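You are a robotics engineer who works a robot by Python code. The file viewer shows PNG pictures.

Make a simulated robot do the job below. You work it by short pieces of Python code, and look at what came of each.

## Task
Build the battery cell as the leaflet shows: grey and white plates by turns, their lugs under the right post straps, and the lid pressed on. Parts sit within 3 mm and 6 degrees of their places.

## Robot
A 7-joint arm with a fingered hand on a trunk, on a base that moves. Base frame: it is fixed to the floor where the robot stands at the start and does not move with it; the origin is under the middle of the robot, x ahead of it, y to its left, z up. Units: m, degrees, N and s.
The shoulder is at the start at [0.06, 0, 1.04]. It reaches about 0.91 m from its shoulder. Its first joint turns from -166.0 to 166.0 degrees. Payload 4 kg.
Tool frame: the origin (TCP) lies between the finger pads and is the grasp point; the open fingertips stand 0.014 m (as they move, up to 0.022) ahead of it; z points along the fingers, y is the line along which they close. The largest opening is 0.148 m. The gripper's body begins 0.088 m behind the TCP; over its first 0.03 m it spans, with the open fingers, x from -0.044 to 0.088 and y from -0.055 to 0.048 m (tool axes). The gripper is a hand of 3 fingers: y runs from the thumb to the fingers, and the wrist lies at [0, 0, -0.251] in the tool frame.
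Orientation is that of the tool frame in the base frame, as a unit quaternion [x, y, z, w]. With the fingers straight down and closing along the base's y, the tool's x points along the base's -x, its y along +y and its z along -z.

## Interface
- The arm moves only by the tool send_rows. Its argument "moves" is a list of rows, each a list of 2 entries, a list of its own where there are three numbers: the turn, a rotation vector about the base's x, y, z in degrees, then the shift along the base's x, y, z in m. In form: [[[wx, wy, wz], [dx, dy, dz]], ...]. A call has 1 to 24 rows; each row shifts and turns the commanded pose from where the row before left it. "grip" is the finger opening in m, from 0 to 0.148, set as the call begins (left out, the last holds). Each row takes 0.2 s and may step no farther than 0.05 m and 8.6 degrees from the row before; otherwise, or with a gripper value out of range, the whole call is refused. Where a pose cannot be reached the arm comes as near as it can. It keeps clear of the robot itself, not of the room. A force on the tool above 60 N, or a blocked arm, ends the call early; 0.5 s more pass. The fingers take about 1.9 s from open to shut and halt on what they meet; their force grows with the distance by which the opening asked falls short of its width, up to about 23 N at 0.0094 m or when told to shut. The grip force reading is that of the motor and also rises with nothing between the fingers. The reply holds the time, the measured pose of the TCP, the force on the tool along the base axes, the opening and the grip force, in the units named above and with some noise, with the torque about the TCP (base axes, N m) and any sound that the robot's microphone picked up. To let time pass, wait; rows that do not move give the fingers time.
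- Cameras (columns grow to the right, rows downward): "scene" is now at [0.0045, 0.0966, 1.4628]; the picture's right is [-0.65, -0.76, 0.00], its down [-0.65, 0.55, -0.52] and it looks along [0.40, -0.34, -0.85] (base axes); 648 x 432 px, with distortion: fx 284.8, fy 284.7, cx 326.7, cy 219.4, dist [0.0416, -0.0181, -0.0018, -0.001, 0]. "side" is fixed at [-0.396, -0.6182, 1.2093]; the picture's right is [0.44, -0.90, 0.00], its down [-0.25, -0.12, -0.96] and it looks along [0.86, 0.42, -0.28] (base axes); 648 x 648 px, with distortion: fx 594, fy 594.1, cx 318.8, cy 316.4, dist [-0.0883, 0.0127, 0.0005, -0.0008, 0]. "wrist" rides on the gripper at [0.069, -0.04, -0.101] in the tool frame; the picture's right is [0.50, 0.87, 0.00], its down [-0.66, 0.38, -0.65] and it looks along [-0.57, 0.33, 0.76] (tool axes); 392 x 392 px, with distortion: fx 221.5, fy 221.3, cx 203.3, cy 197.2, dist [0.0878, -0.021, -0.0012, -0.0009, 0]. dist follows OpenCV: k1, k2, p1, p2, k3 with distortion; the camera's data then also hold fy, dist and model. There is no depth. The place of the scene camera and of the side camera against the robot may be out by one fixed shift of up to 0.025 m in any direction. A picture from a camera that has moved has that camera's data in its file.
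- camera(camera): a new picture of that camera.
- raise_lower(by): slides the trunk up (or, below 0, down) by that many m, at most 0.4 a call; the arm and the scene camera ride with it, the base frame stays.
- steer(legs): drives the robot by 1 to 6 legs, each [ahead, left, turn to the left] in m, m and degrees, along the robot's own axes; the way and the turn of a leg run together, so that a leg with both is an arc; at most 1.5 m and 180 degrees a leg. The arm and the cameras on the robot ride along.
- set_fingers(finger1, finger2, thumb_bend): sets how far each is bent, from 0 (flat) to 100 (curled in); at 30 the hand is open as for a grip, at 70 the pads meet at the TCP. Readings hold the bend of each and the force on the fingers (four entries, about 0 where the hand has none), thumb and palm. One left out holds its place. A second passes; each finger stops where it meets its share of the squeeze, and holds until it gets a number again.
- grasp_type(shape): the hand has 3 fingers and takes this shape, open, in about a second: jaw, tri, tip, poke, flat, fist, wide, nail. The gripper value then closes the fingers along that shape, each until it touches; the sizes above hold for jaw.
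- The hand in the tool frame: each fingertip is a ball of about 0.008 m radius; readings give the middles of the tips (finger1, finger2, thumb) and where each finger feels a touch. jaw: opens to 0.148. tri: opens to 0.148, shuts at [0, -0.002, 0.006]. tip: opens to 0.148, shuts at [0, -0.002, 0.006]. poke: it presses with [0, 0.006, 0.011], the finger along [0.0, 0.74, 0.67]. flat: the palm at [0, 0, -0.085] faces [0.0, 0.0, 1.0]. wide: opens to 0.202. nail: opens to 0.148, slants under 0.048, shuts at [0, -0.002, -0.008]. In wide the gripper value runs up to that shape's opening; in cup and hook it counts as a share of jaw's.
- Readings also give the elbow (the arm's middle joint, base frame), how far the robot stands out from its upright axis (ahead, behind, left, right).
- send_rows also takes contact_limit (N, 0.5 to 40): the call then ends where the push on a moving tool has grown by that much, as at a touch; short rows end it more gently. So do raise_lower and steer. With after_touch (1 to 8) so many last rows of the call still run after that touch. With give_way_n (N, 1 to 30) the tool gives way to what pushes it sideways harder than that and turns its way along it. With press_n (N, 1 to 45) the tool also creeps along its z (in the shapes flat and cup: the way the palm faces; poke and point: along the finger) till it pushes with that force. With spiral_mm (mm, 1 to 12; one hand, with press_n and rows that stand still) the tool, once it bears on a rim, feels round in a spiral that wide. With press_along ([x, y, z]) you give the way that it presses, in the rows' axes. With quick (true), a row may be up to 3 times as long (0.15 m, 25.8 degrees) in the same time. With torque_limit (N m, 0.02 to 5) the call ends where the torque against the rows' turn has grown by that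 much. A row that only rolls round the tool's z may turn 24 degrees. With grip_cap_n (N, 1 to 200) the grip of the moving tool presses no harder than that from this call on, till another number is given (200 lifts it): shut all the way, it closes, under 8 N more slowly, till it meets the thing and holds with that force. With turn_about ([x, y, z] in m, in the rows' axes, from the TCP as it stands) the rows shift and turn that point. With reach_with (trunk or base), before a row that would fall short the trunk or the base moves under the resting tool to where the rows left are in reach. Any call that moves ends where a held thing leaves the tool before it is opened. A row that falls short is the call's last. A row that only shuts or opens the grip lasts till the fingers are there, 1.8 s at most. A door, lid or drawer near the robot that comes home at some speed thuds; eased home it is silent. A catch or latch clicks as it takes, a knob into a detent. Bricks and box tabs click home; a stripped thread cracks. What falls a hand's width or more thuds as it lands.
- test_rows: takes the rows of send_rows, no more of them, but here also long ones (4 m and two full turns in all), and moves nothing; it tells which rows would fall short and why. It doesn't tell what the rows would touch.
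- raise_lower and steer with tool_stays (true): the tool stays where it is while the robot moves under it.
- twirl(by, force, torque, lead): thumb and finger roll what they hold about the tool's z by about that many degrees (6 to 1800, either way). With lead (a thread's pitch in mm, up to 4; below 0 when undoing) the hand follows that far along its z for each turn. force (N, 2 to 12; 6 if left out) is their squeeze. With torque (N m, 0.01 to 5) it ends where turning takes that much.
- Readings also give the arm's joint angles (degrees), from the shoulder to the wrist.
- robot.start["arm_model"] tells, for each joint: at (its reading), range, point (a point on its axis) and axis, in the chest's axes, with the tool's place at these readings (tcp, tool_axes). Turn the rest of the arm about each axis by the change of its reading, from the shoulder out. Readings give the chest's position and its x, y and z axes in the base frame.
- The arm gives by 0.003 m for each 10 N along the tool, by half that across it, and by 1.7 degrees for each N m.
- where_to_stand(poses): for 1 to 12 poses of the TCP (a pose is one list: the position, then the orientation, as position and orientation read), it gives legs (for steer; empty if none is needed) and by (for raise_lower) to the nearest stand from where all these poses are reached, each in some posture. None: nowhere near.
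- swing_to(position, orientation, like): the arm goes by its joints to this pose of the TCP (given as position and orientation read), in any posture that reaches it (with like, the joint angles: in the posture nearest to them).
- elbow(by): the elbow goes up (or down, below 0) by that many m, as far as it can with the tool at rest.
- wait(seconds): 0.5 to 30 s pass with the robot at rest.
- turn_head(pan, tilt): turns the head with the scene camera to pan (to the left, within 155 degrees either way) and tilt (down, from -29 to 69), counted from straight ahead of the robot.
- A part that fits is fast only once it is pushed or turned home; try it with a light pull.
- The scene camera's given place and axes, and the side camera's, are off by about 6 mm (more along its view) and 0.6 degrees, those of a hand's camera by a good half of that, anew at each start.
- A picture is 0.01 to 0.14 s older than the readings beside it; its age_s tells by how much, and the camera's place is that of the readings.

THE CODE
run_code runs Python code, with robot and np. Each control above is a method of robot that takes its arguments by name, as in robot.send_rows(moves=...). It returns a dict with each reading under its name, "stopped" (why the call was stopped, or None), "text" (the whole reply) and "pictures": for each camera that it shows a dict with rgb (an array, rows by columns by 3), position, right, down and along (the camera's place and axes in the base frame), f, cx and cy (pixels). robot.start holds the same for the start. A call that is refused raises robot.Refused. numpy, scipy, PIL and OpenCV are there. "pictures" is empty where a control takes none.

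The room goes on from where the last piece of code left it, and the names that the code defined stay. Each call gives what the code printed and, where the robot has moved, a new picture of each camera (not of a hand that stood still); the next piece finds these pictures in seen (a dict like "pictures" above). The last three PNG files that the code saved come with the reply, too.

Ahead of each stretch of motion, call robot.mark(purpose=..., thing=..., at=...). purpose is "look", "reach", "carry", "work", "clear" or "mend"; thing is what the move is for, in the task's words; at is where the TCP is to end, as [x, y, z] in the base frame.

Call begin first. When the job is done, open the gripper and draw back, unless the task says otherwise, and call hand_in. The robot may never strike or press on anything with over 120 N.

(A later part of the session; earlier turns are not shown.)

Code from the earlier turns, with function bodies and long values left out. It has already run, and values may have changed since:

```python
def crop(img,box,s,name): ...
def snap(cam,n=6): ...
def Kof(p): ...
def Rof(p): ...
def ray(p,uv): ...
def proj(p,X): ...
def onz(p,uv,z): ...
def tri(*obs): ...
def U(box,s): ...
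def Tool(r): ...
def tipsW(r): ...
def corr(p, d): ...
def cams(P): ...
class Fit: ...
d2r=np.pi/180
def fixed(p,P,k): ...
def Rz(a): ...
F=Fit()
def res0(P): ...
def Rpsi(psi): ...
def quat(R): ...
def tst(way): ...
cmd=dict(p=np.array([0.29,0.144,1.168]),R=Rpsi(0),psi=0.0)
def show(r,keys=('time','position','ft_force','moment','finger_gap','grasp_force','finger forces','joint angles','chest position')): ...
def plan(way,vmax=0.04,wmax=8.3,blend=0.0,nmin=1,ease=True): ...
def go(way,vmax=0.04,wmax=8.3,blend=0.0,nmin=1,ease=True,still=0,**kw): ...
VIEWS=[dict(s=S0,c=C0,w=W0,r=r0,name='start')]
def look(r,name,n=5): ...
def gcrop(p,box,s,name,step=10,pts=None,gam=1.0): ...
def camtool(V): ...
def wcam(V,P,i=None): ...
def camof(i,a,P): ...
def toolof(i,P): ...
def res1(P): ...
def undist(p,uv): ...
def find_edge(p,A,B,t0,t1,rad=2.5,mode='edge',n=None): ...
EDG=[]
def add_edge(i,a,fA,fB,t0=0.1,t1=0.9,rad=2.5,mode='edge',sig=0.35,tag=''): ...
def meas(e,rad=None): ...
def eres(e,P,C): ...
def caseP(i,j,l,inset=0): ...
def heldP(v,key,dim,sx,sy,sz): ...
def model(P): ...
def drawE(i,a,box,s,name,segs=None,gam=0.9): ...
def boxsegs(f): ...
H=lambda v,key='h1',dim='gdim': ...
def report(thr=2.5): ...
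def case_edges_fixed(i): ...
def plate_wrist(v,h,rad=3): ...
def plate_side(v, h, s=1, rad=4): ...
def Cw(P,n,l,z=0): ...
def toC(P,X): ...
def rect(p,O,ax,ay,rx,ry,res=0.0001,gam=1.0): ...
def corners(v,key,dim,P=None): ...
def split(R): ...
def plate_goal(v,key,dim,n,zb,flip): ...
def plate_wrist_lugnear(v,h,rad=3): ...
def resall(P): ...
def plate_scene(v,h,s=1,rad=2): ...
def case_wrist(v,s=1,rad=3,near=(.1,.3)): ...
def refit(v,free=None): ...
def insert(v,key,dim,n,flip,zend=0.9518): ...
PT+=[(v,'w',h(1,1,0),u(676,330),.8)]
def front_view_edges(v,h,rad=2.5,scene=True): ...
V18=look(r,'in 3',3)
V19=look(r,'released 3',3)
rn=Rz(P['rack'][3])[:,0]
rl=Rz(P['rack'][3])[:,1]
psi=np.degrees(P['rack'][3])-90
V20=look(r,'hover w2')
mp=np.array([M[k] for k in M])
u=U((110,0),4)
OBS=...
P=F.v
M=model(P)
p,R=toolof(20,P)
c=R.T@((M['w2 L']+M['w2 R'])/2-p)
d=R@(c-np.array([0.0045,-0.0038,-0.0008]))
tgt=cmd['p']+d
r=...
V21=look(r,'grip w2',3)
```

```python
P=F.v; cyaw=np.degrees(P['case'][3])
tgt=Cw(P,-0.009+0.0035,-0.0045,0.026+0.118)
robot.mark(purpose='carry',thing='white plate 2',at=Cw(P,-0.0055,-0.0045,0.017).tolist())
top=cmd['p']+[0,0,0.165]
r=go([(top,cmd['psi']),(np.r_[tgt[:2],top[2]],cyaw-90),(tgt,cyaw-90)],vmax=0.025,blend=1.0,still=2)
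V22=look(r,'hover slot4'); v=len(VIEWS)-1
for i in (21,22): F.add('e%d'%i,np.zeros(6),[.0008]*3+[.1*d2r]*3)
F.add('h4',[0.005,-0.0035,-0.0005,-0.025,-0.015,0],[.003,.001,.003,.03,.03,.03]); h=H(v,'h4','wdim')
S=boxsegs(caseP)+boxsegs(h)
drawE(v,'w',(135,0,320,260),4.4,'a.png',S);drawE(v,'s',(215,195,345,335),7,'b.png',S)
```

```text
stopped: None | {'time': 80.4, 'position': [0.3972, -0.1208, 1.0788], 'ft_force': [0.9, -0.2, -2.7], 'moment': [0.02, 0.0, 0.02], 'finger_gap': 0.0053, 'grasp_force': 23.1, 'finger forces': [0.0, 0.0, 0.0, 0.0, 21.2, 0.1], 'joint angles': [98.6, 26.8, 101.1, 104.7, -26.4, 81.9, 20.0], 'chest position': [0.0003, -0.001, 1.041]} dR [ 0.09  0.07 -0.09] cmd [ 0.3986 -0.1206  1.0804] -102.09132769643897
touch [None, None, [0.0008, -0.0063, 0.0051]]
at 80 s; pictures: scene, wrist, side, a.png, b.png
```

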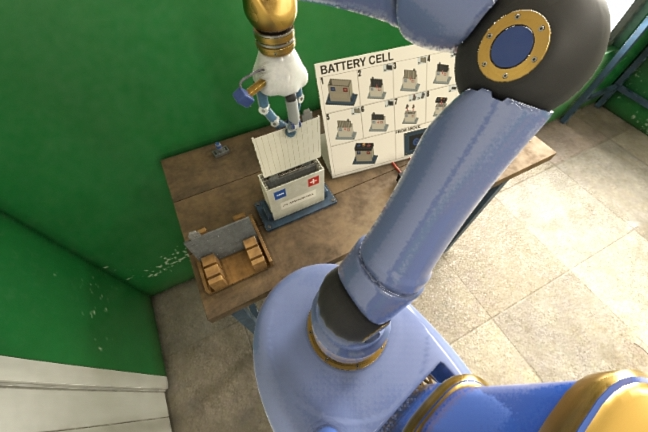

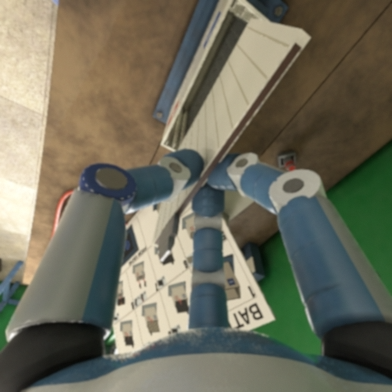

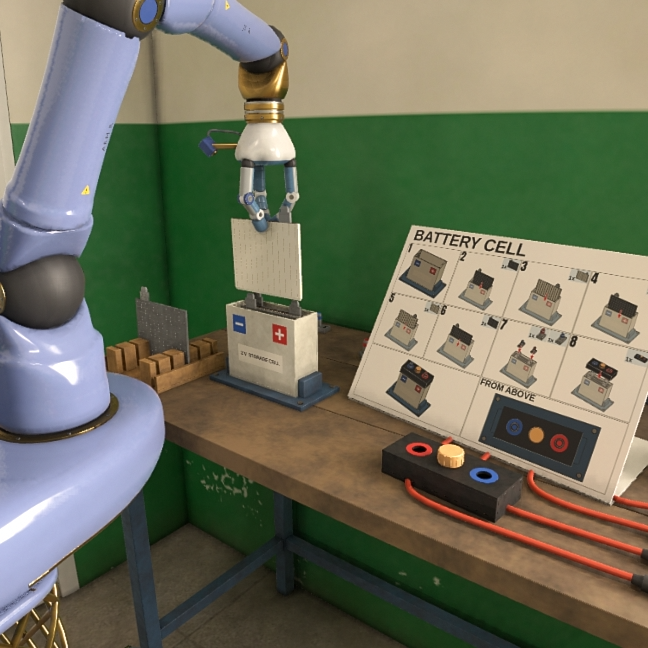

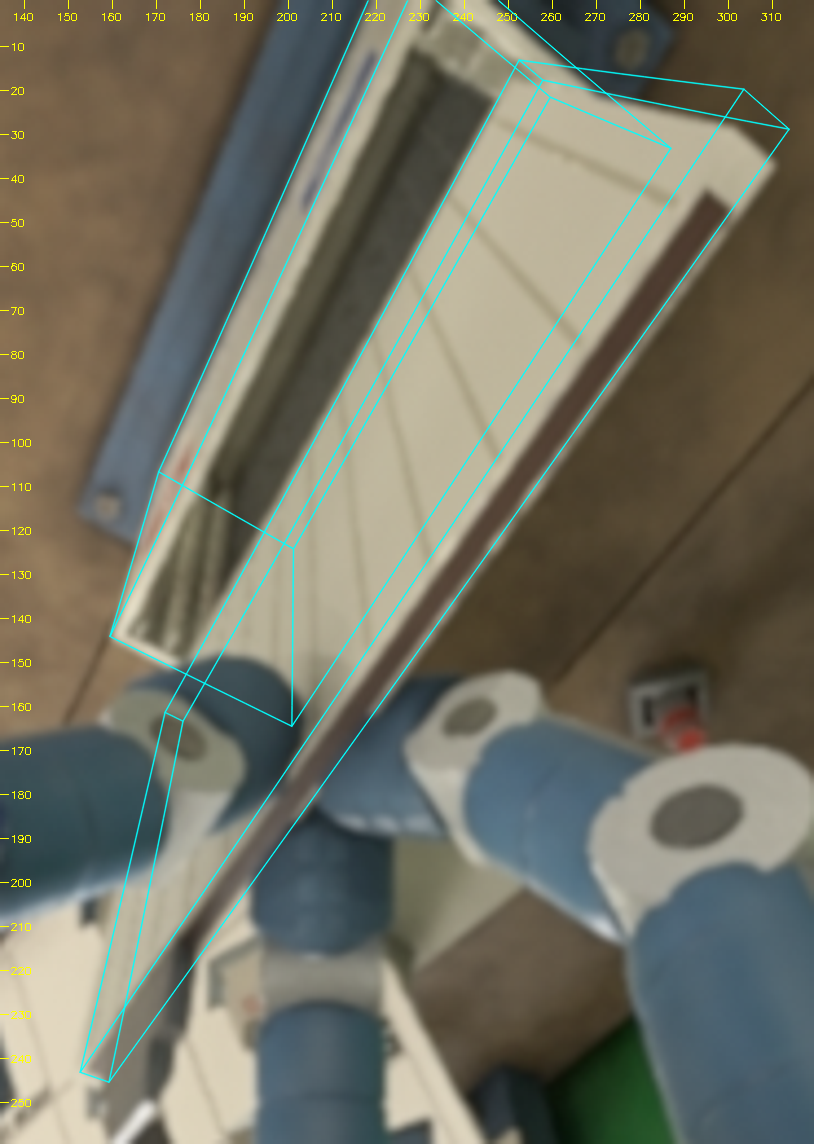

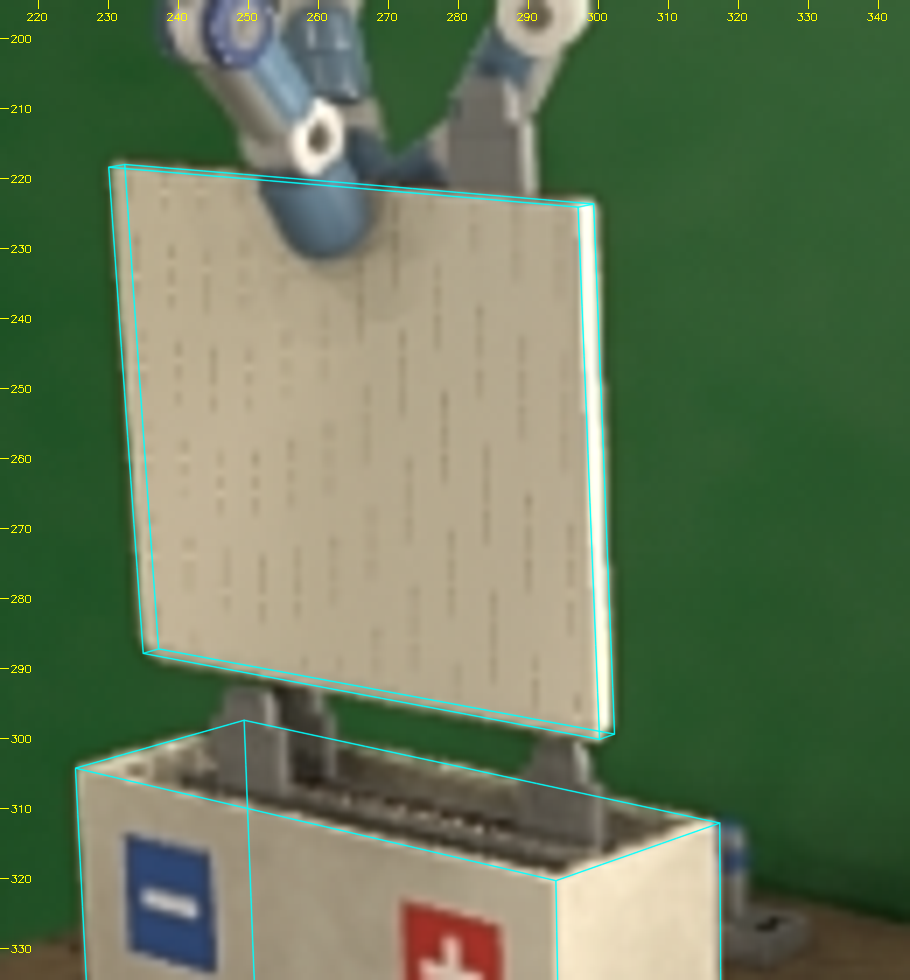

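```python
u=U((135,0),4.4); k=0.988
PT+=[(v,'w',h(k,-1,0),u(735,126),.6),(v,'w',h(k,1,0),u(777,166),.6)]
OBS.append((v,'w','screw BL',u(630,46),.7));OBS.append((v,'w','screw FR',u(107,506),.6))
def front_edges2(v,h,rad=2.5,white=True,first=True):
    add_edge(v,'w',h(1,-1,1),h(-1,-1,1),.08,.7,tag='bottom',rad=rad)
    plate_side(v,h,-1,rad)
    if not first: EDG[:]=[e for e in EDG if not(e['i']==v and e['a']=='s' and e['tag']=='bottom')]
    EDG[:]=[e for e in EDG if not(e['i']==v and e['a']=='s' and e['tag']=='top')]
    add_edge(v,'s',h(1,1,0),h(-1,1,0),.03,.22,tag='top l',rad=rad);add_edge(v,'s',h(1,1,0),h(-1,1,0),.89,.98,tag='top r',rad=rad)
    add_edge(v,'w',caseP(-1,-1,0),caseP(1,-1,0),.03,.17,tag='far top',rad=rad)
    add_edge(v,'w',caseP(-1,-1,0,1),caseP(-1,1,0,1),.1,.85,tag='rim in',rad=2);add_edge(v,'w',caseP(-1,-1,1),caseP(-1,1,1),.05,.85,tag='bot',rad=2)
    add_edge(v,'c',h(1,1,0),h(1,1,1),.1,.8,tag='left',rad=2);add_edge(v,'c',h(-1,-1,0),h(-1,-1,1),.05,.45,tag='right',rad=2)
front_edges2(v,h)
refit(v);print(F.v['h4'],F.v['e%d'%v]);corners(v,'h4','wdim')
drawE(v,'w',(135,0,320,260),3.5,'a.png',boxsegs(h))
g=plate_goal(v,'h4','wdim',-0.009,0.003,-1); print(g,cmd['p'])
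```

```text
cost 131.86720900347711 121.50325774323935
[ 0.0038 -0.003  -0.001  -0.0134 -0.0181  0.0066] [-0.0005  0.0003 -0.0003  0.001   0.0003  0.0002]
top [array([-11.1, -72.7, 144.2]), array([ -9.9,  70.9, 141.9])]
bottom [array([ -9.8, -74.6,  27.6]), array([-8.6, 69. , 25.3])]
(array([ 0.4003, -0.12  ,  1.0568]), np.float64(-101.61133008899107), array([1.0242, 0.4496, 0.    ])) [ 0.3986 -0.1206  1.0804]
at 80 s; pictures: a.png
```

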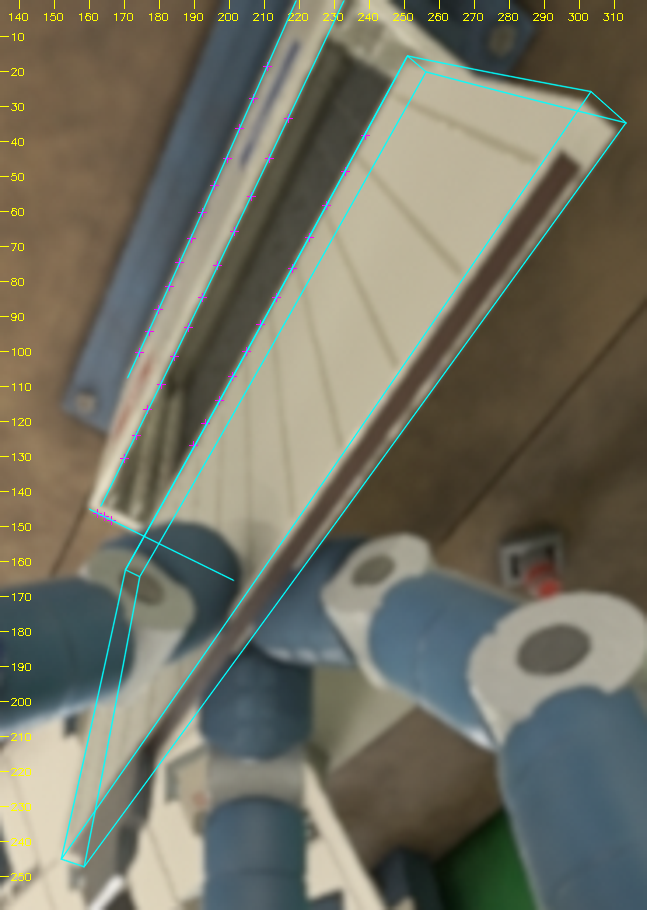

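```python
r=go([g],nmin=4,still=2)
V23=look(r,'aligned 4'); v=len(VIEWS)-1; F.add('e%d'%v,np.zeros(6),[.0008]*3+[.1*d2r]*3)
h=H(v,'h4','wdim'); front_edges2(v,h,first=False)
add_edge(v,'w',caseP(-1,1,0),caseP(1,1,0),.2,.5,tag='near top',rad=2.5)
refit(v);print(F.v['h4'],F.v['e%d'%v]);corners(v,'h4','wdim')
drawE(v,'w',(135,0,320,260),4.4,'a.png',boxsegs(h));drawE(v,'s',(215,205,345,335),7,'b.png')
```

```text
stopped: None | {'time': 81.6, 'position': [0.3994, -0.1186, 1.0563], 'ft_force': [1.4, 0.7, -3.0], 'moment': [0.0, -0.02, 0.02], 'finger_gap': 0.0053, 'grasp_force': 23.6, 'finger forces': [0.0, 0.0, 0.1, 0.1, 21.3, 0.0], 'joint angles': [96.2, 27.8, 97.7, 107.2, -27.0, 78.8, 20.2], 'chest position': [0.0004, -0.001, 1.041]} dR [0.03 0.26 0.01] cmd [ 0.4003 -0.12    1.0568] -101.61133008899107
touch [None, None, [0.0002, -0.006, 0.0044]]
cost 126.9640267612023 126.88464460306238
[ 0.0037 -0.003  -0.0004 -0.0145 -0.0195  0.0089] [-0.0002 -0.     -0.0007  0.0012 -0.0003 -0.0007]
top [array([ -8.7, -70.5, 119.9]), array([ -8.4,  73.3, 119.5])]
bottom [array([ -8.8, -70.8,   3.3]), array([-8.5, 72.9,  2.8])]
at 82 s; pictures: scene, wrist, side, a.png, b.png
```

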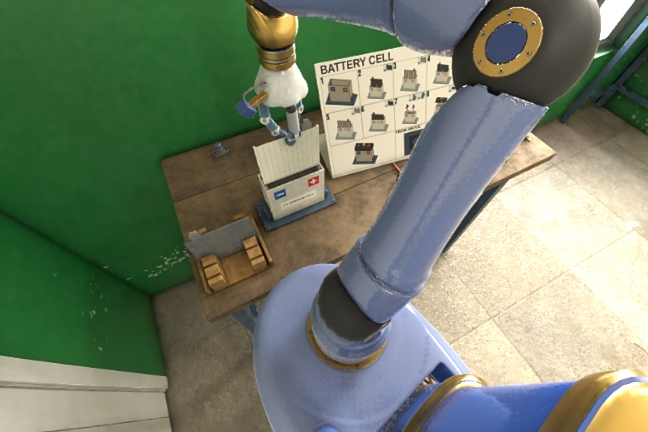

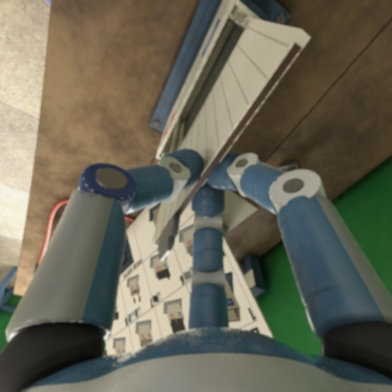

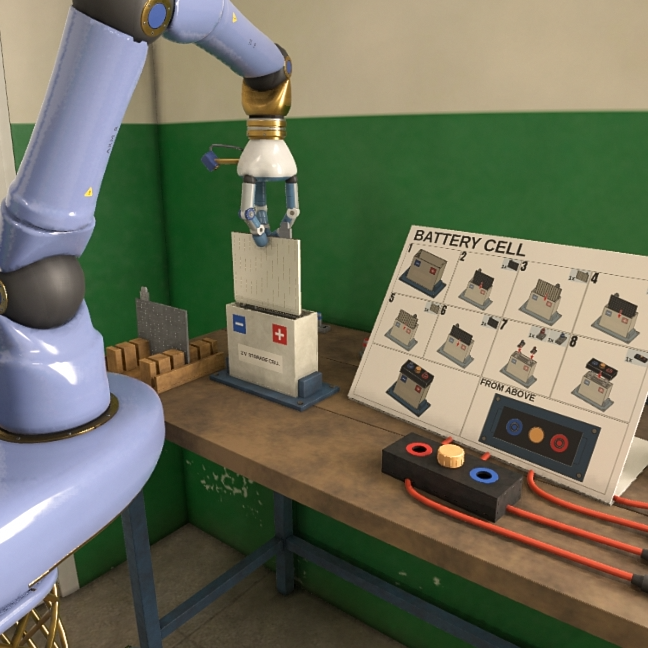

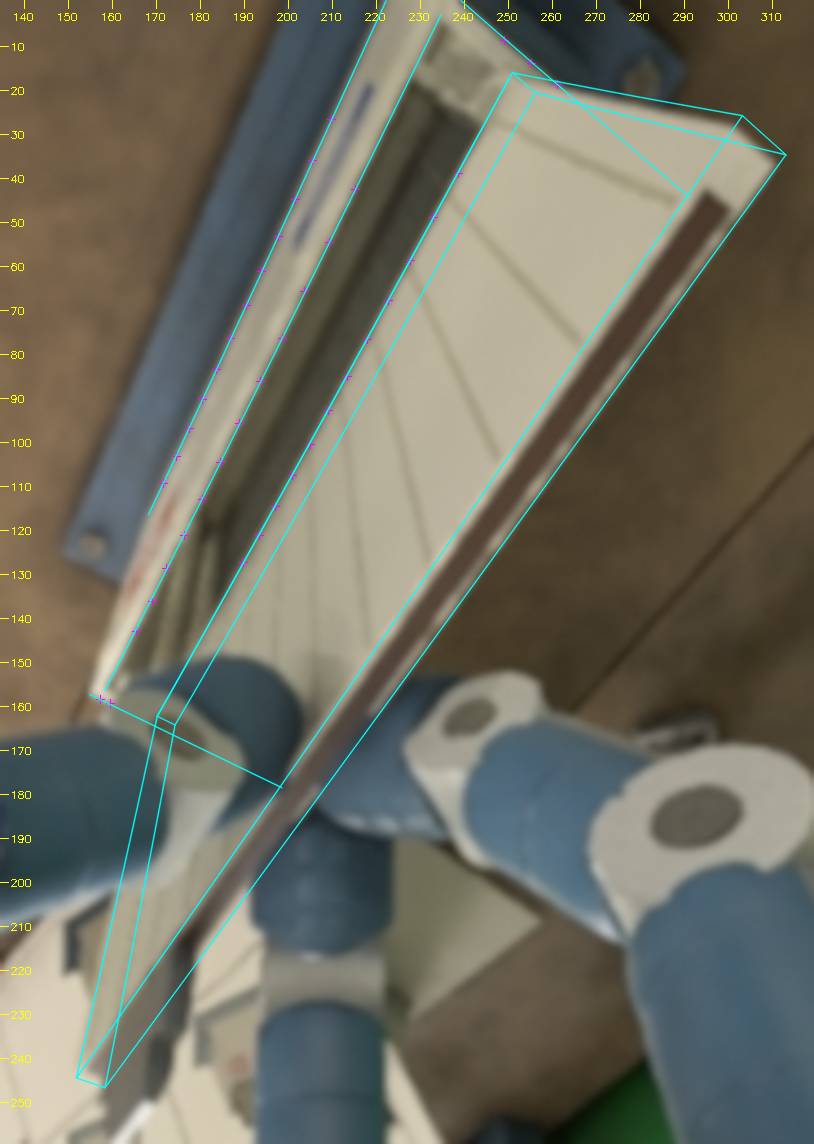

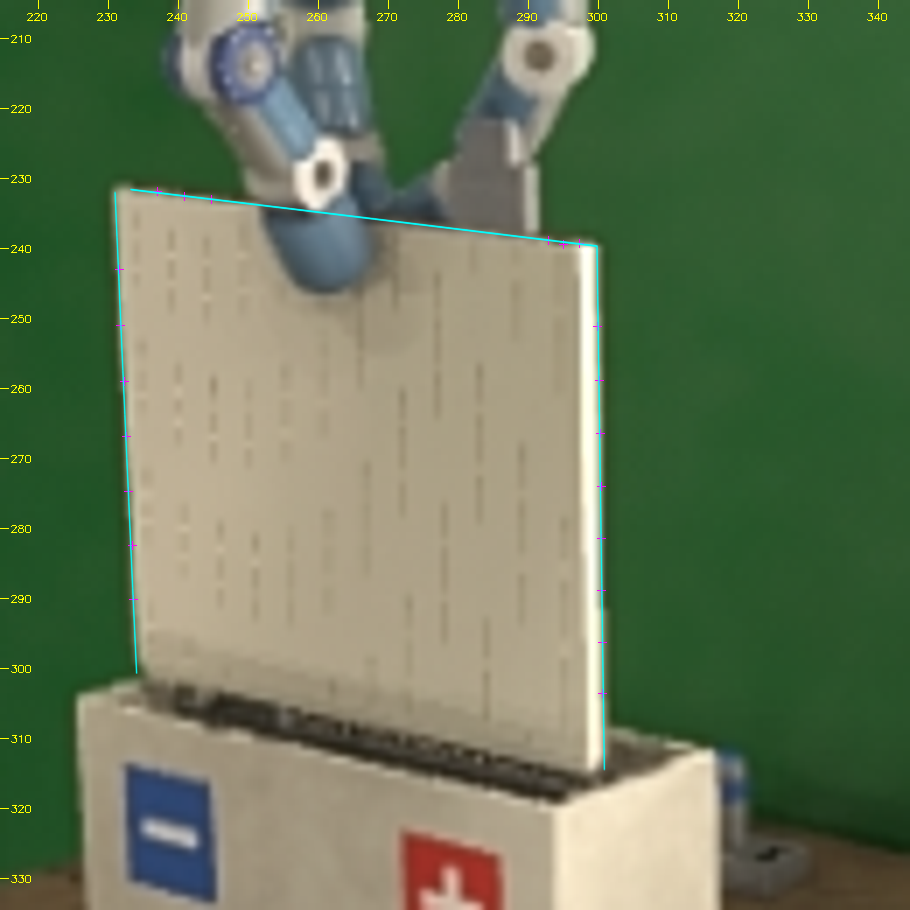

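```python
r=insert(23,'h4','wdim',-0.009,-1,zend=0.954)
V24=look(r,'in 4',3)
gcrop(V24['w'],(110,0,392,280),3,'a.png',gam=0.9)
if not r['stopped'] and r['mean force'][2]<-2:
    robot.mark(purpose='clear',thing='white plate 2',at=(cmd['p']+[0,0,.04]).tolist())
    r=robot.send_rows(moves=[[[0,0,0],[0,0,0]]],grip=0.0135); show(r)
    V25=look(r,'released 4',3); gcrop(V25['w'],(110,0,392,280),4,'b.png',gam=0.9)
```

```text
(array([ 0.3996, -0.1213,  1.0557]), np.float64(-101.49180577549659), array([ 1.1695,  0.3468, -0.    ]))
time: 86.7
position: [0.3977, -0.1193, 0.9604]
orientation: [0.775, 0.632, 0.002, -0.012]
ft_force: [0.0, 1.0, -2.3]
moment: [0.02, -0.01, 0.01]
finger_gap: 0.0053
grasp_force: 23.0
shape: jaw
bend: [71.0, 71.0, 68.0]
finger forces: [0.1, 0.0, 0.1, 0.1, 21.5, 0.0]
fingertips: [[0.0044, 0.0044, 0.0054], [-0.006, 0.0039, 0.0044], [0.0002, -0.0097, 0.005]]
touch: [-, -, [-0.0001, -0.0061, 0.0047]]
joint angles: [88.7, 31.2, 85.8, 118.3, -33.8, 64.3, 24.6]
elbow: [0.1005, -0.1747, 1.3255]
joints allow a turn about the tool's z of: [170.0, -230.0]
trunk travel left (down, up): [-0.475, 0.115]
robot x, y, heading: [0.0007, 0.0012, 0.2]
stands out: [0.45, 0.285, 0.298, 0.261]
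chest position: [0.0004, -0.001, 1.0405]
chest axes: [[1.0, -0.0001, -0.0002], [0.0001, 1.0, 0.0], [0.0002, 0.0, 1.0]]
head pan, tilt: [-40.2, 58.5]
stopped in row 13: the force on the tool changed by as much as was asked; the commanded pose now lies on the row's line, as far along as the tool got
stopped: stopped in row 13: the force on the tool changed by as much as was asked; the commanded pose now lies on the row's line, as far along as the tool got | {'time': 86.7, 'position': [0.3977, -0.1193, 0.9604], 'ft_force': [0.0, 1.0, -2.3], 'moment': [0.02, -0.01, 0.01], 'finger_gap': 0.0053, 'grasp_force': 23.0, 'finger forces': [0.1, 0.0, 0.1, 0.1, 21.5, 0.0], 'joint angles': [88.7, 31.2, 85.8, 118.3, -33.8, 64.3, 24.6], 'chest position': [0.0004, -0.001, 1.0405]} dR [ 0.04  0.35 -0.11] cmd [ 0.3977 -0.1193  0.9604] -101.49180577549659
touch [None, None, [-0.0001, -0.0061, 0.0047]]
None
at 87 s; pictures: scene, wrist, side, a.png
```

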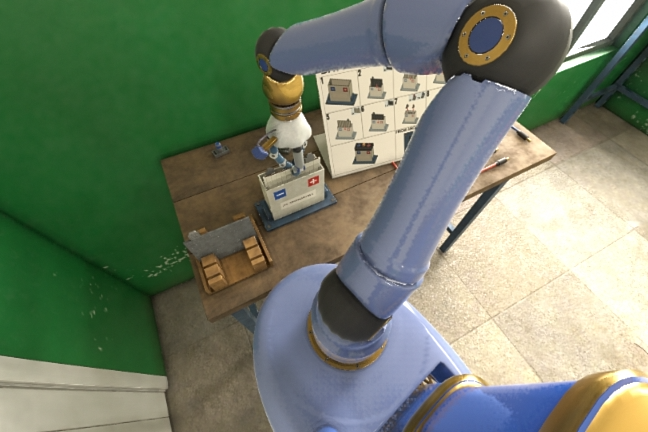

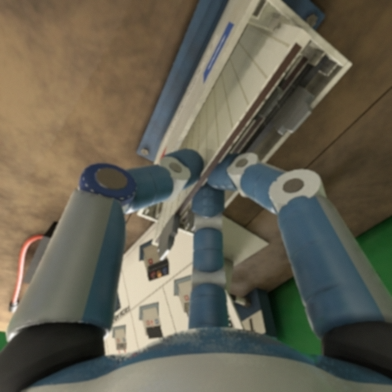

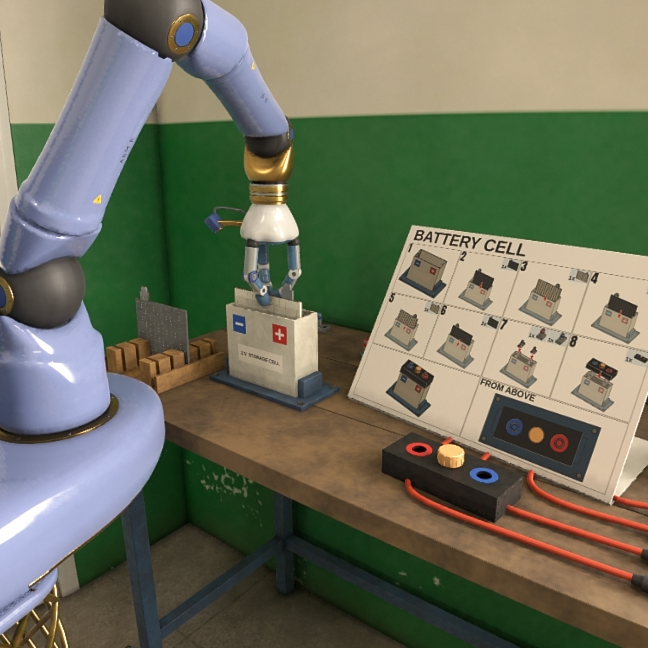

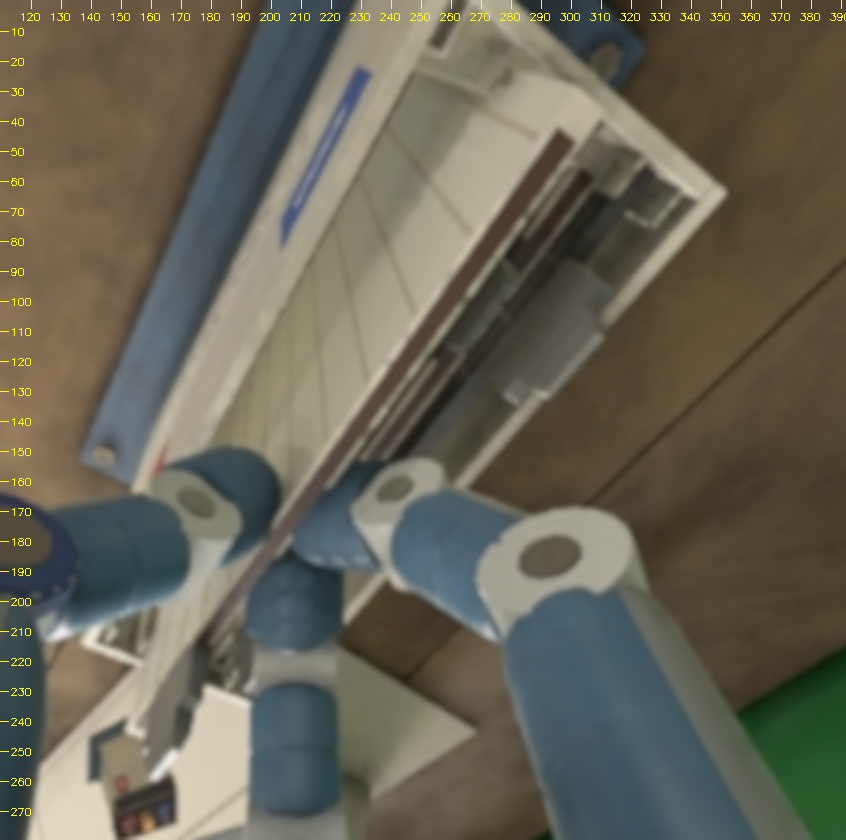

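```python
cmd['p']=np.array([0.3996,-0.1213,0.9604+0.0012])
tgt=cmd['p'].copy();tgt[2]=0.954
r=go([(tgt,cmd['psi'],cmd['tilt'])],vmax=0.003,contact_limit=4,still=3)
print(r.get('mean force'))
V25=look(r,'in 4b',3)
gcrop(V25['w'],(110,0,392,280),4,'a.png',gam=0.9);gcrop(V25['s'],(215,245,335,345),8,'b.png')
```

```text
stopped: None | {'time': 88.8, 'position': [0.3988, -0.1204, 0.9513], 'ft_force': [1.2, 2.2, -3.1], 'moment': [0.03, -0.02, -0.01], 'finger_gap': 0.0053, 'grasp_force': 23.4, 'finger forces': [0.1, 0.0, 0.0, 0.1, 21.3, 0.0], 'joint angles': [87.9, 31.5, 84.4, 119.2, -34.5, 62.9, 25.0], 'chest position': [0.0005, -0.0008, 1.0405]} dR [ 0.04  0.35 -0.11] cmd [ 0.3996 -0.1213  0.954 ] -101.49180577549659
touch [None, None, [0.0007, -0.0065, 0.0052]]
[0.46, 1.33, -2.5]
at 89 s; pictures: scene, wrist, side, a.png, b.png
```

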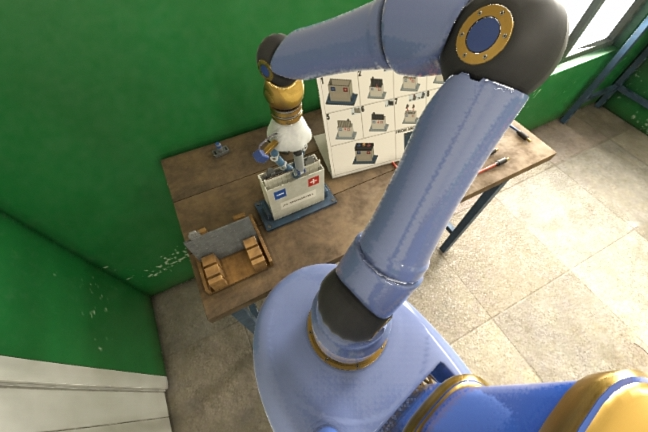

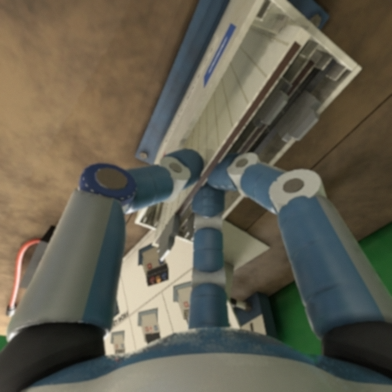

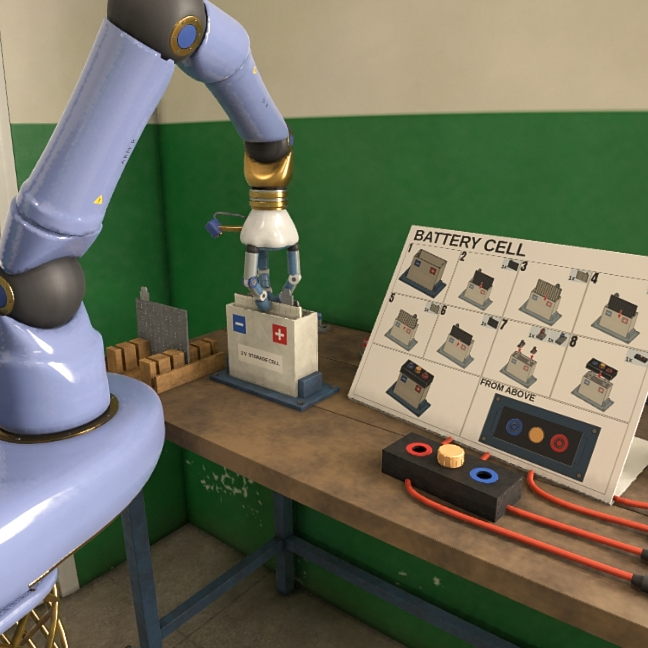

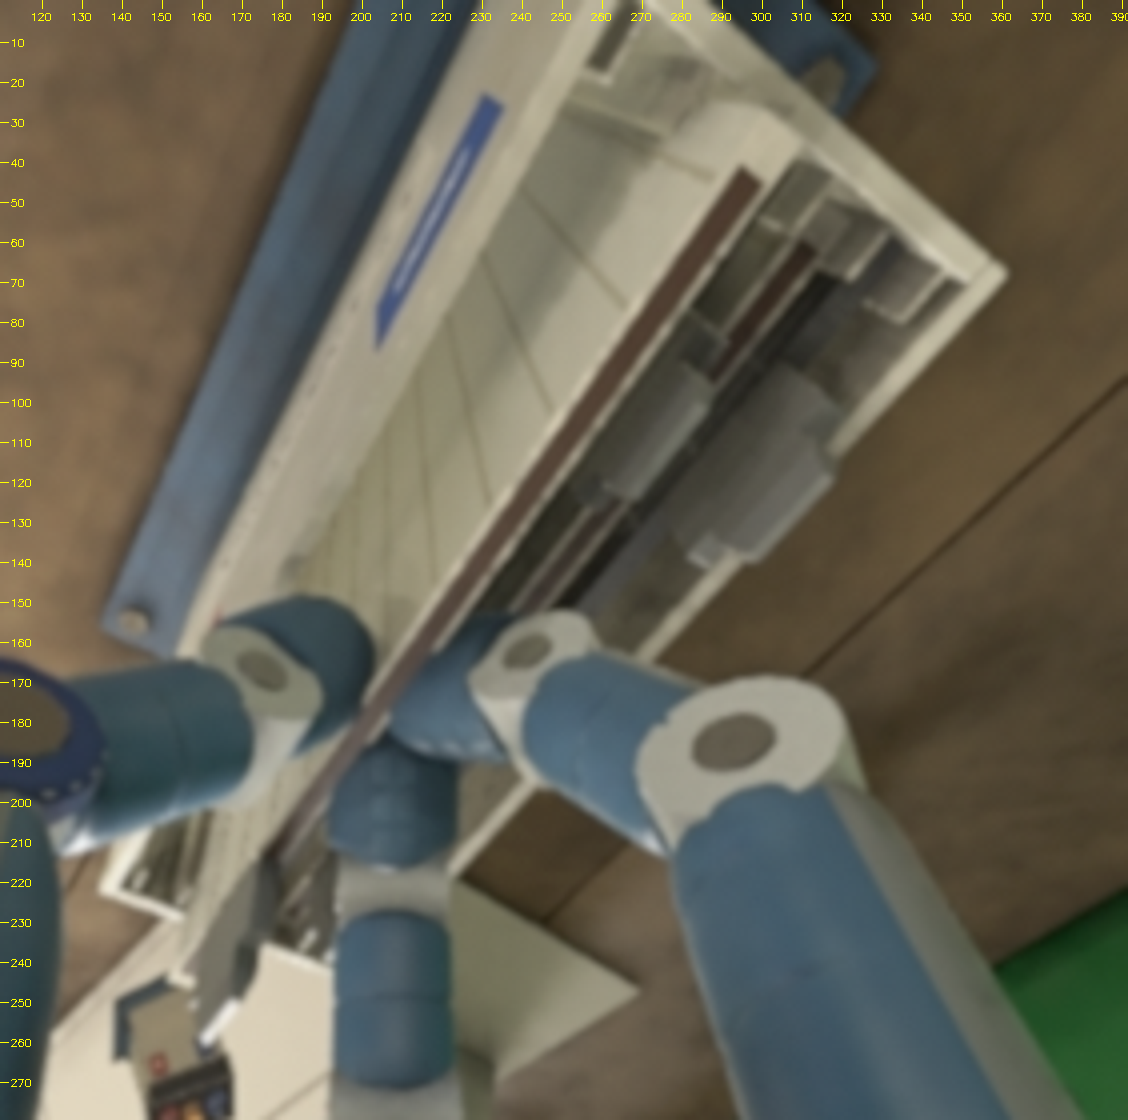

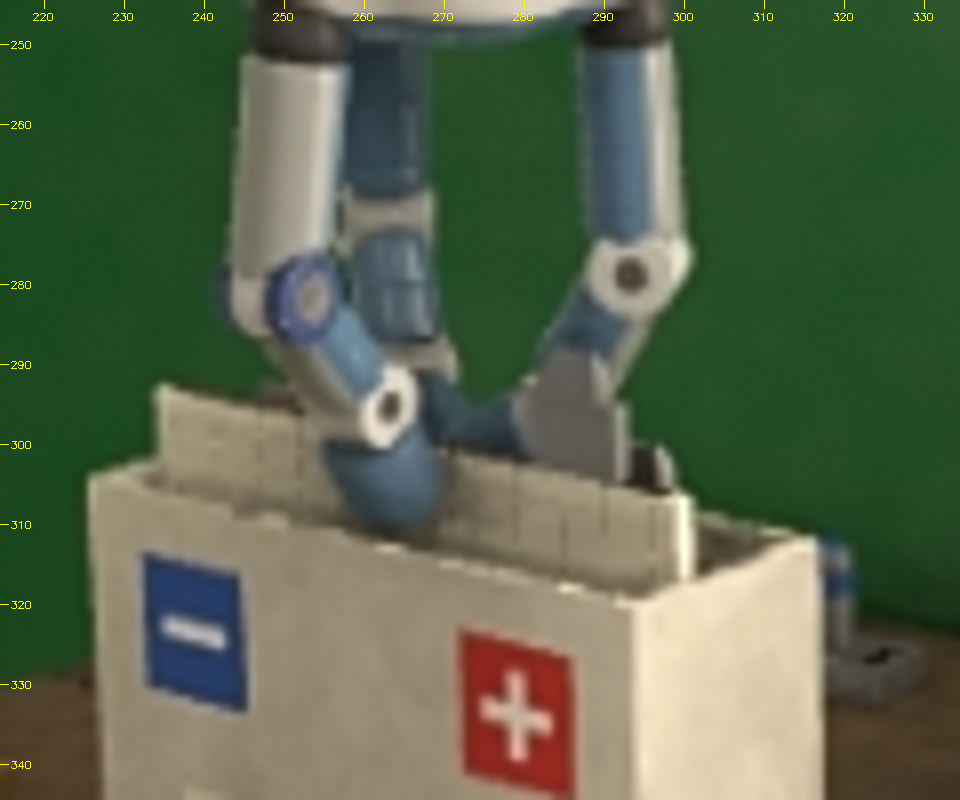

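```python
robot.mark(purpose='clear',thing='white plate 2',at=(cmd['p']+[0,0,.04]).tolist())
r=robot.send_rows(moves=[[[0,0,0],[0,0,0]]],grip=0.0135); show(r)
V26=look(r,'released 4',3); gcrop(V26['w'],(110,0,392,280),3,'a.png',gam=0.9)
assert r['ft_force'][2]>-1.8, 'still held?'
P=F.v; M=model(P); rn=Rz(P['rack'][3])[:,0]; rl=Rz(P['rack'][3])[:,1]
c=(M['g1 L']+M['g1 R'])/2+rn*0.005+rl*0.001
psi=np.degrees(P['rack'][3])-90
robot.mark(purpose='reach',thing='grey plate 3',at=c.tolist())
r=go([(cmd['p']+[0,0,.05],cmd['psi'],cmd['tilt']*.5),(c+[0,0,.075],psi),(c+[0,0,.035],psi)],vmax=0.028,blend=1.0,still=1,grip=0.022)
V27=look(r,'hover g1'); v=len(VIEWS)-1; print(v)
F.add('e%d'%v,np.zeros(6),[.0008]*3+[.1*d2r]*3)
mp=np.array([M[k] for k in M])
gcrop(V27['w'],(110,0,392,280),4,'b.png',gam=0.8,pts=proj(camof(v,'w',F.v),mp))
gcrop(V27['s'],(215,275,335,345),9,'c.png')
```

```text
stopped: None | {'time': 90.1, 'position': [0.3988, -0.1205, 0.9511], 'ft_force': [-0.5, -0.4, -0.1], 'moment': [-0.04, -0.02, -0.02], 'finger_gap': 0.0138, 'grasp_force': 0.0, 'finger forces': [0.0, 0.1, 0.1, 0.1, 0.1, 0.0], 'joint angles': [87.7, 31.6, 84.3, 119.1, -34.6, 62.9, 25.1], 'chest position': [0.0002, -0.001, 1.0405]} dR [-0.12  0.36 -0.11] cmd [ 0.3996 -0.1213  0.954 ] -101.49180577549659
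stopped: None | {'time': 93.2, 'position': [0.3846, 0.0969, 0.9577], 'ft_force': [-1.0, 0.5, -0.3], 'moment': [0.01, -0.01, -0.01], 'finger_gap': 0.0222, 'grasp_force': 0.1, 'finger forces': [0.0, 0.1, 0.0, 0.1, 0.0, 0.0], 'joint angles': [55.1, 16.8, 80.3, 122.7, -19.7, 56.4, 47.9], 'chest position': [-0.0007, 0.0002, 1.04]} dR [-0.02  0.57  0.15] cmd [0.3876 0.0969 0.9597] -101.91805408662437
27
at 93 s; pictures: scene, wrist, side, a.png, b.png, c.png
```

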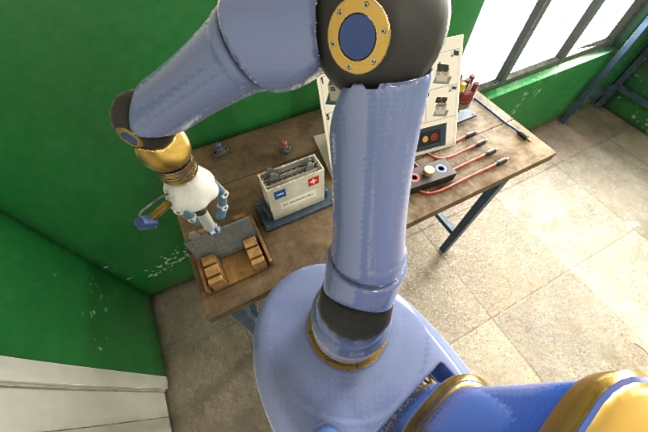

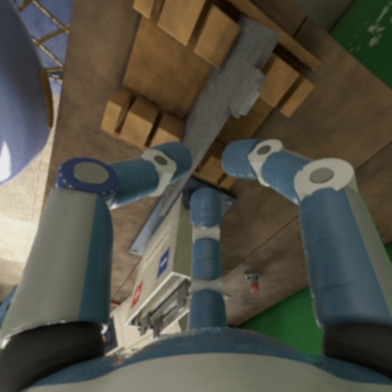

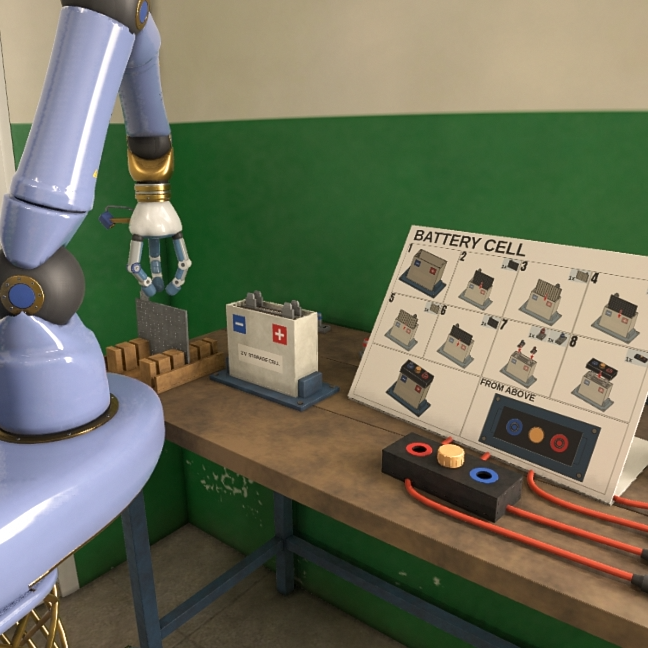

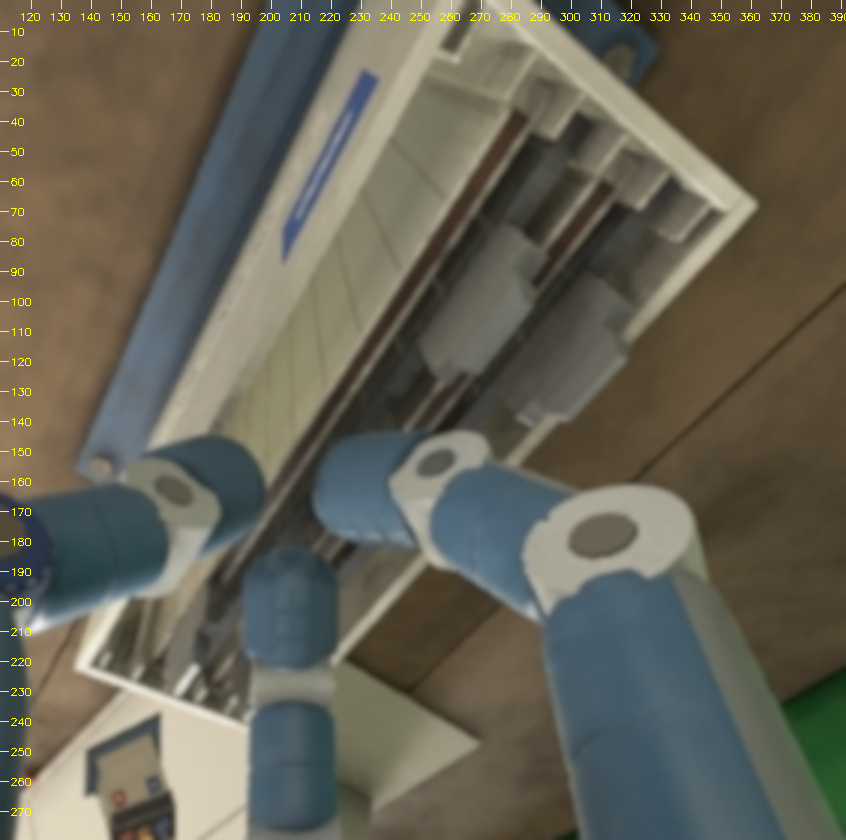

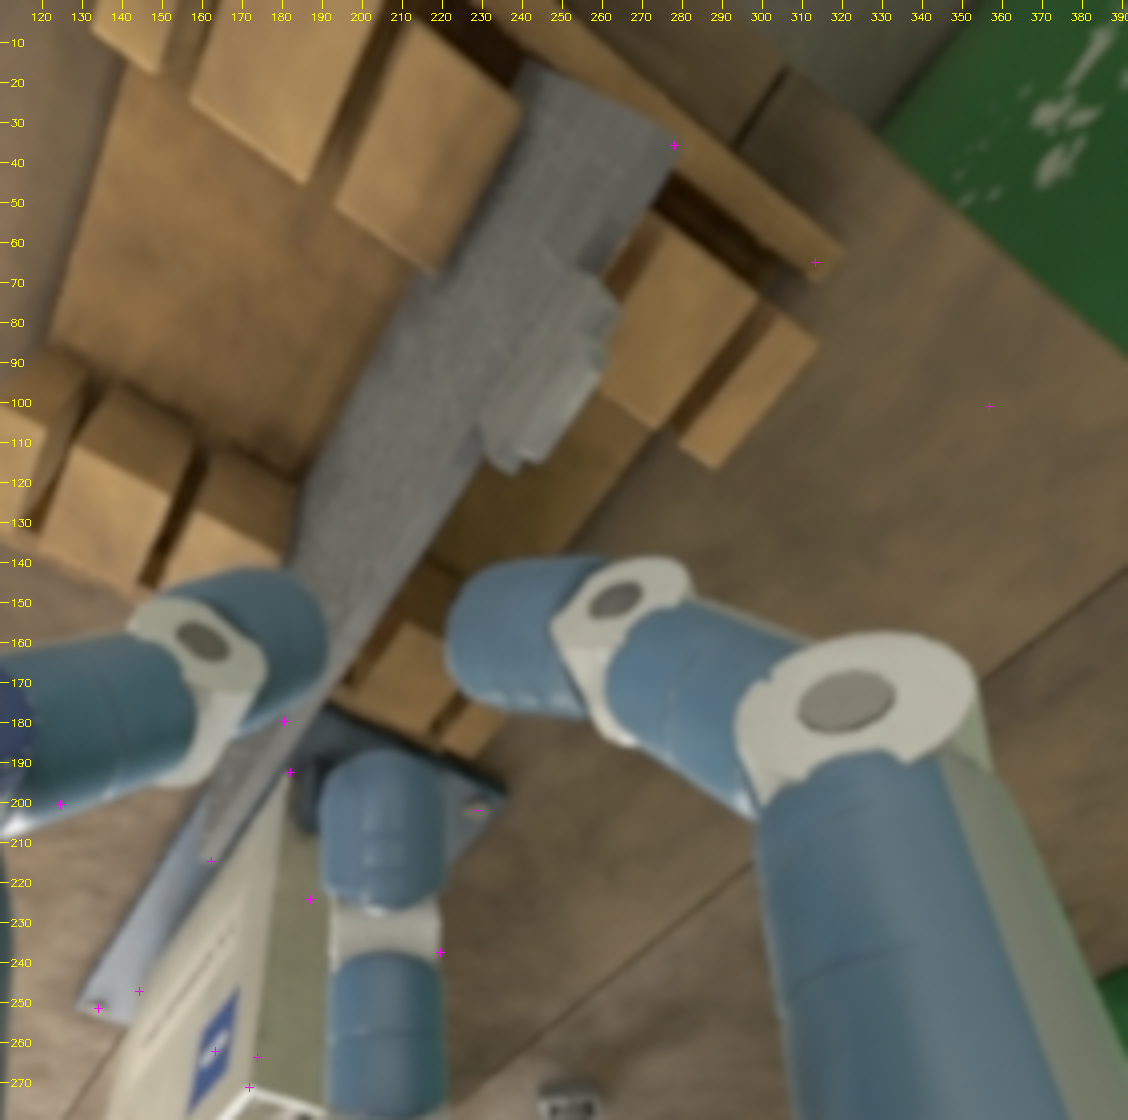

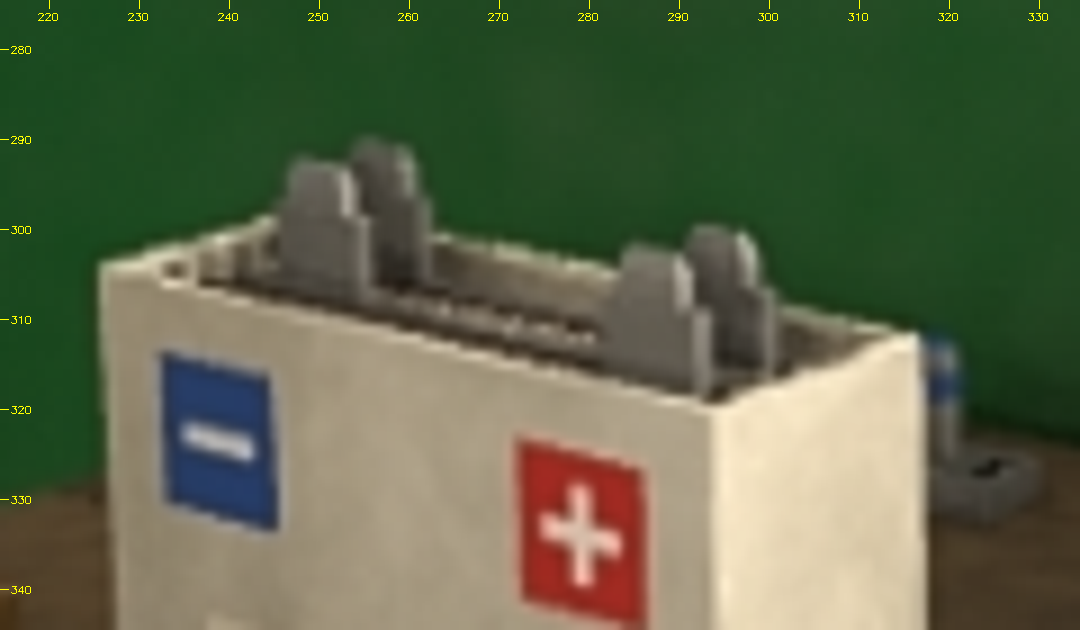

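```python
u=U((110,0),4)
OBS+=[(27,'w','g1 L',u(671,141),.8),(27,'w','g1 R',u(207,858),.9),(27,'w','screw FR',u(97,1004),.6),(27,'w','screw BL',u(476,806),.7)]
F.solve(resall,free=['e27','px','py']);report()
P=F.v;M=model(P);p,R=toolof(27,P)
print(R.T@(M['g1 L']-p),R.T@(M['g1 R']-p))
c=R.T@((M['g1 L']+M['g1 R'])/2-p)
d=R@(c-np.array([-0.001,-0.0045,-0.0008])); print(d)
tgt=cmd['p']+d
r=go([(cmd['p']+d*[1,1,.4],cmd['psi']),(tgt,cmd['psi'])],vmax=0.012,contact_limit=4)
assert not r['stopped']
r=robot.send_rows(moves=[[[0,0,0],[0,0,0]]]*2,grip=0.0); show(r)
assert r['grasp_force']>15 and r['finger_gap']>0.003
off=cmd['p']-np.array(r['position']); print(off)
cyaw=np.degrees(P['case'][3])
tgt=Cw(P,-0.018+0.004,0.001,0.026+0.118)+[0.0015,0,0.001]
robot.mark(purpose='carry',thing='grey plate 3',at=Cw(P,-0.014,0.001,0.017).tolist())
top=cmd['p']+[0,0,0.162]
r=go([(top,cmd['psi']),(np.r_[tgt[:2],top[2]],cyaw-90),(tgt,cyaw-90)],vmax=0.025,blend=1.0,still=2)
V28=look(r,'hover slot5'); v=len(VIEWS)-1
F.add('e%d'%v,np.zeros(6),[.0008]*3+[.1*d2r]*3)
F.add('h5',[-0.001,-0.0038,-0.0005,0.0,0.0,0],[.003,.001,.003,.03,.03,.03]); h=H(v,'h5','gdim')
S=boxsegs(caseP)+boxsegs(h)
drawE(v,'w',(135,0,320,260),4.4,'a.png',S);drawE(v,'s',(215,195,345,335),7,'b.png',S)
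```

```text
[ 0.0708 -0.0021  0.0333] [-0.0711 -0.0025  0.0337]
[ 0.002   0.0003 -0.0343]
stopped: None | {'time': 95.0, 'position': [0.387, 0.0954, 0.9232], 'ft_force': [-0.4, 1.0, 0.2], 'moment': [0.01, 0.01, -0.03], 'finger_gap': 0.0222, 'grasp_force': 0.0, 'finger forces': [0.1, 0.1, 0.0, 0.0, 0.0, 0.0], 'joint angles': [46.9, 20.7, 72.4, 125.1, -25.1, 51.6, 52.5], 'chest position': [-0.0006, 0.0001, 1.04]} dR [-0.02  0.57  0.15] cmd [0.3896 0.0973 0.9254] -101.91805408662437
stopped: None | {'time': 97.1, 'position': [0.3871, 0.0955, 0.9231], 'ft_force': [0.0, 0.1, -0.2], 'moment': [0.01, 0.02, 0.04], 'finger_gap': 0.0048, 'grasp_force': 23.5, 'finger forces': [0.1, 0.1, 0.0, 0.1, 21.3, 0.0], 'joint angles': [46.9, 20.6, 72.4, 125.2, -25.1, 51.5, 52.5], 'chest position': [-0.0005, 0.0002, 1.04]} dR [0.14 0.56 0.15] cmd [0.3896 0.0973 0.9254] -101.91805408662437
touch [None, None, [0.0004, -0.0071, 0.0052]]
[0.0025 0.0018 0.0023]
stopped: None | {'time': 101.8, 'position': [0.3917, -0.1147, 1.0797], 'ft_force': [0.2, 0.9, -3.7], 'moment': [0.0, -0.04, 0.02], 'finger_gap': 0.0047, 'grasp_force': 22.8, 'finger forces': [0.1, 0.1, 0.0, 0.0, 20.8, 0.0], 'joint angles': [97.3, 33.1, 106.0, 106.2, -31.8, 84.9, 27.0], 'chest position': [-0.0005, 0.0, 1.0405]} dR [ 0.09  0.07 -0.14] cmd [ 0.3931 -0.1136  1.0815] -102.03843367705203
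touch [None, None, [0.0, -0.0063, 0.0053]]
at 102 s; pictures: scene, wrist, side, a.png, b.png
```

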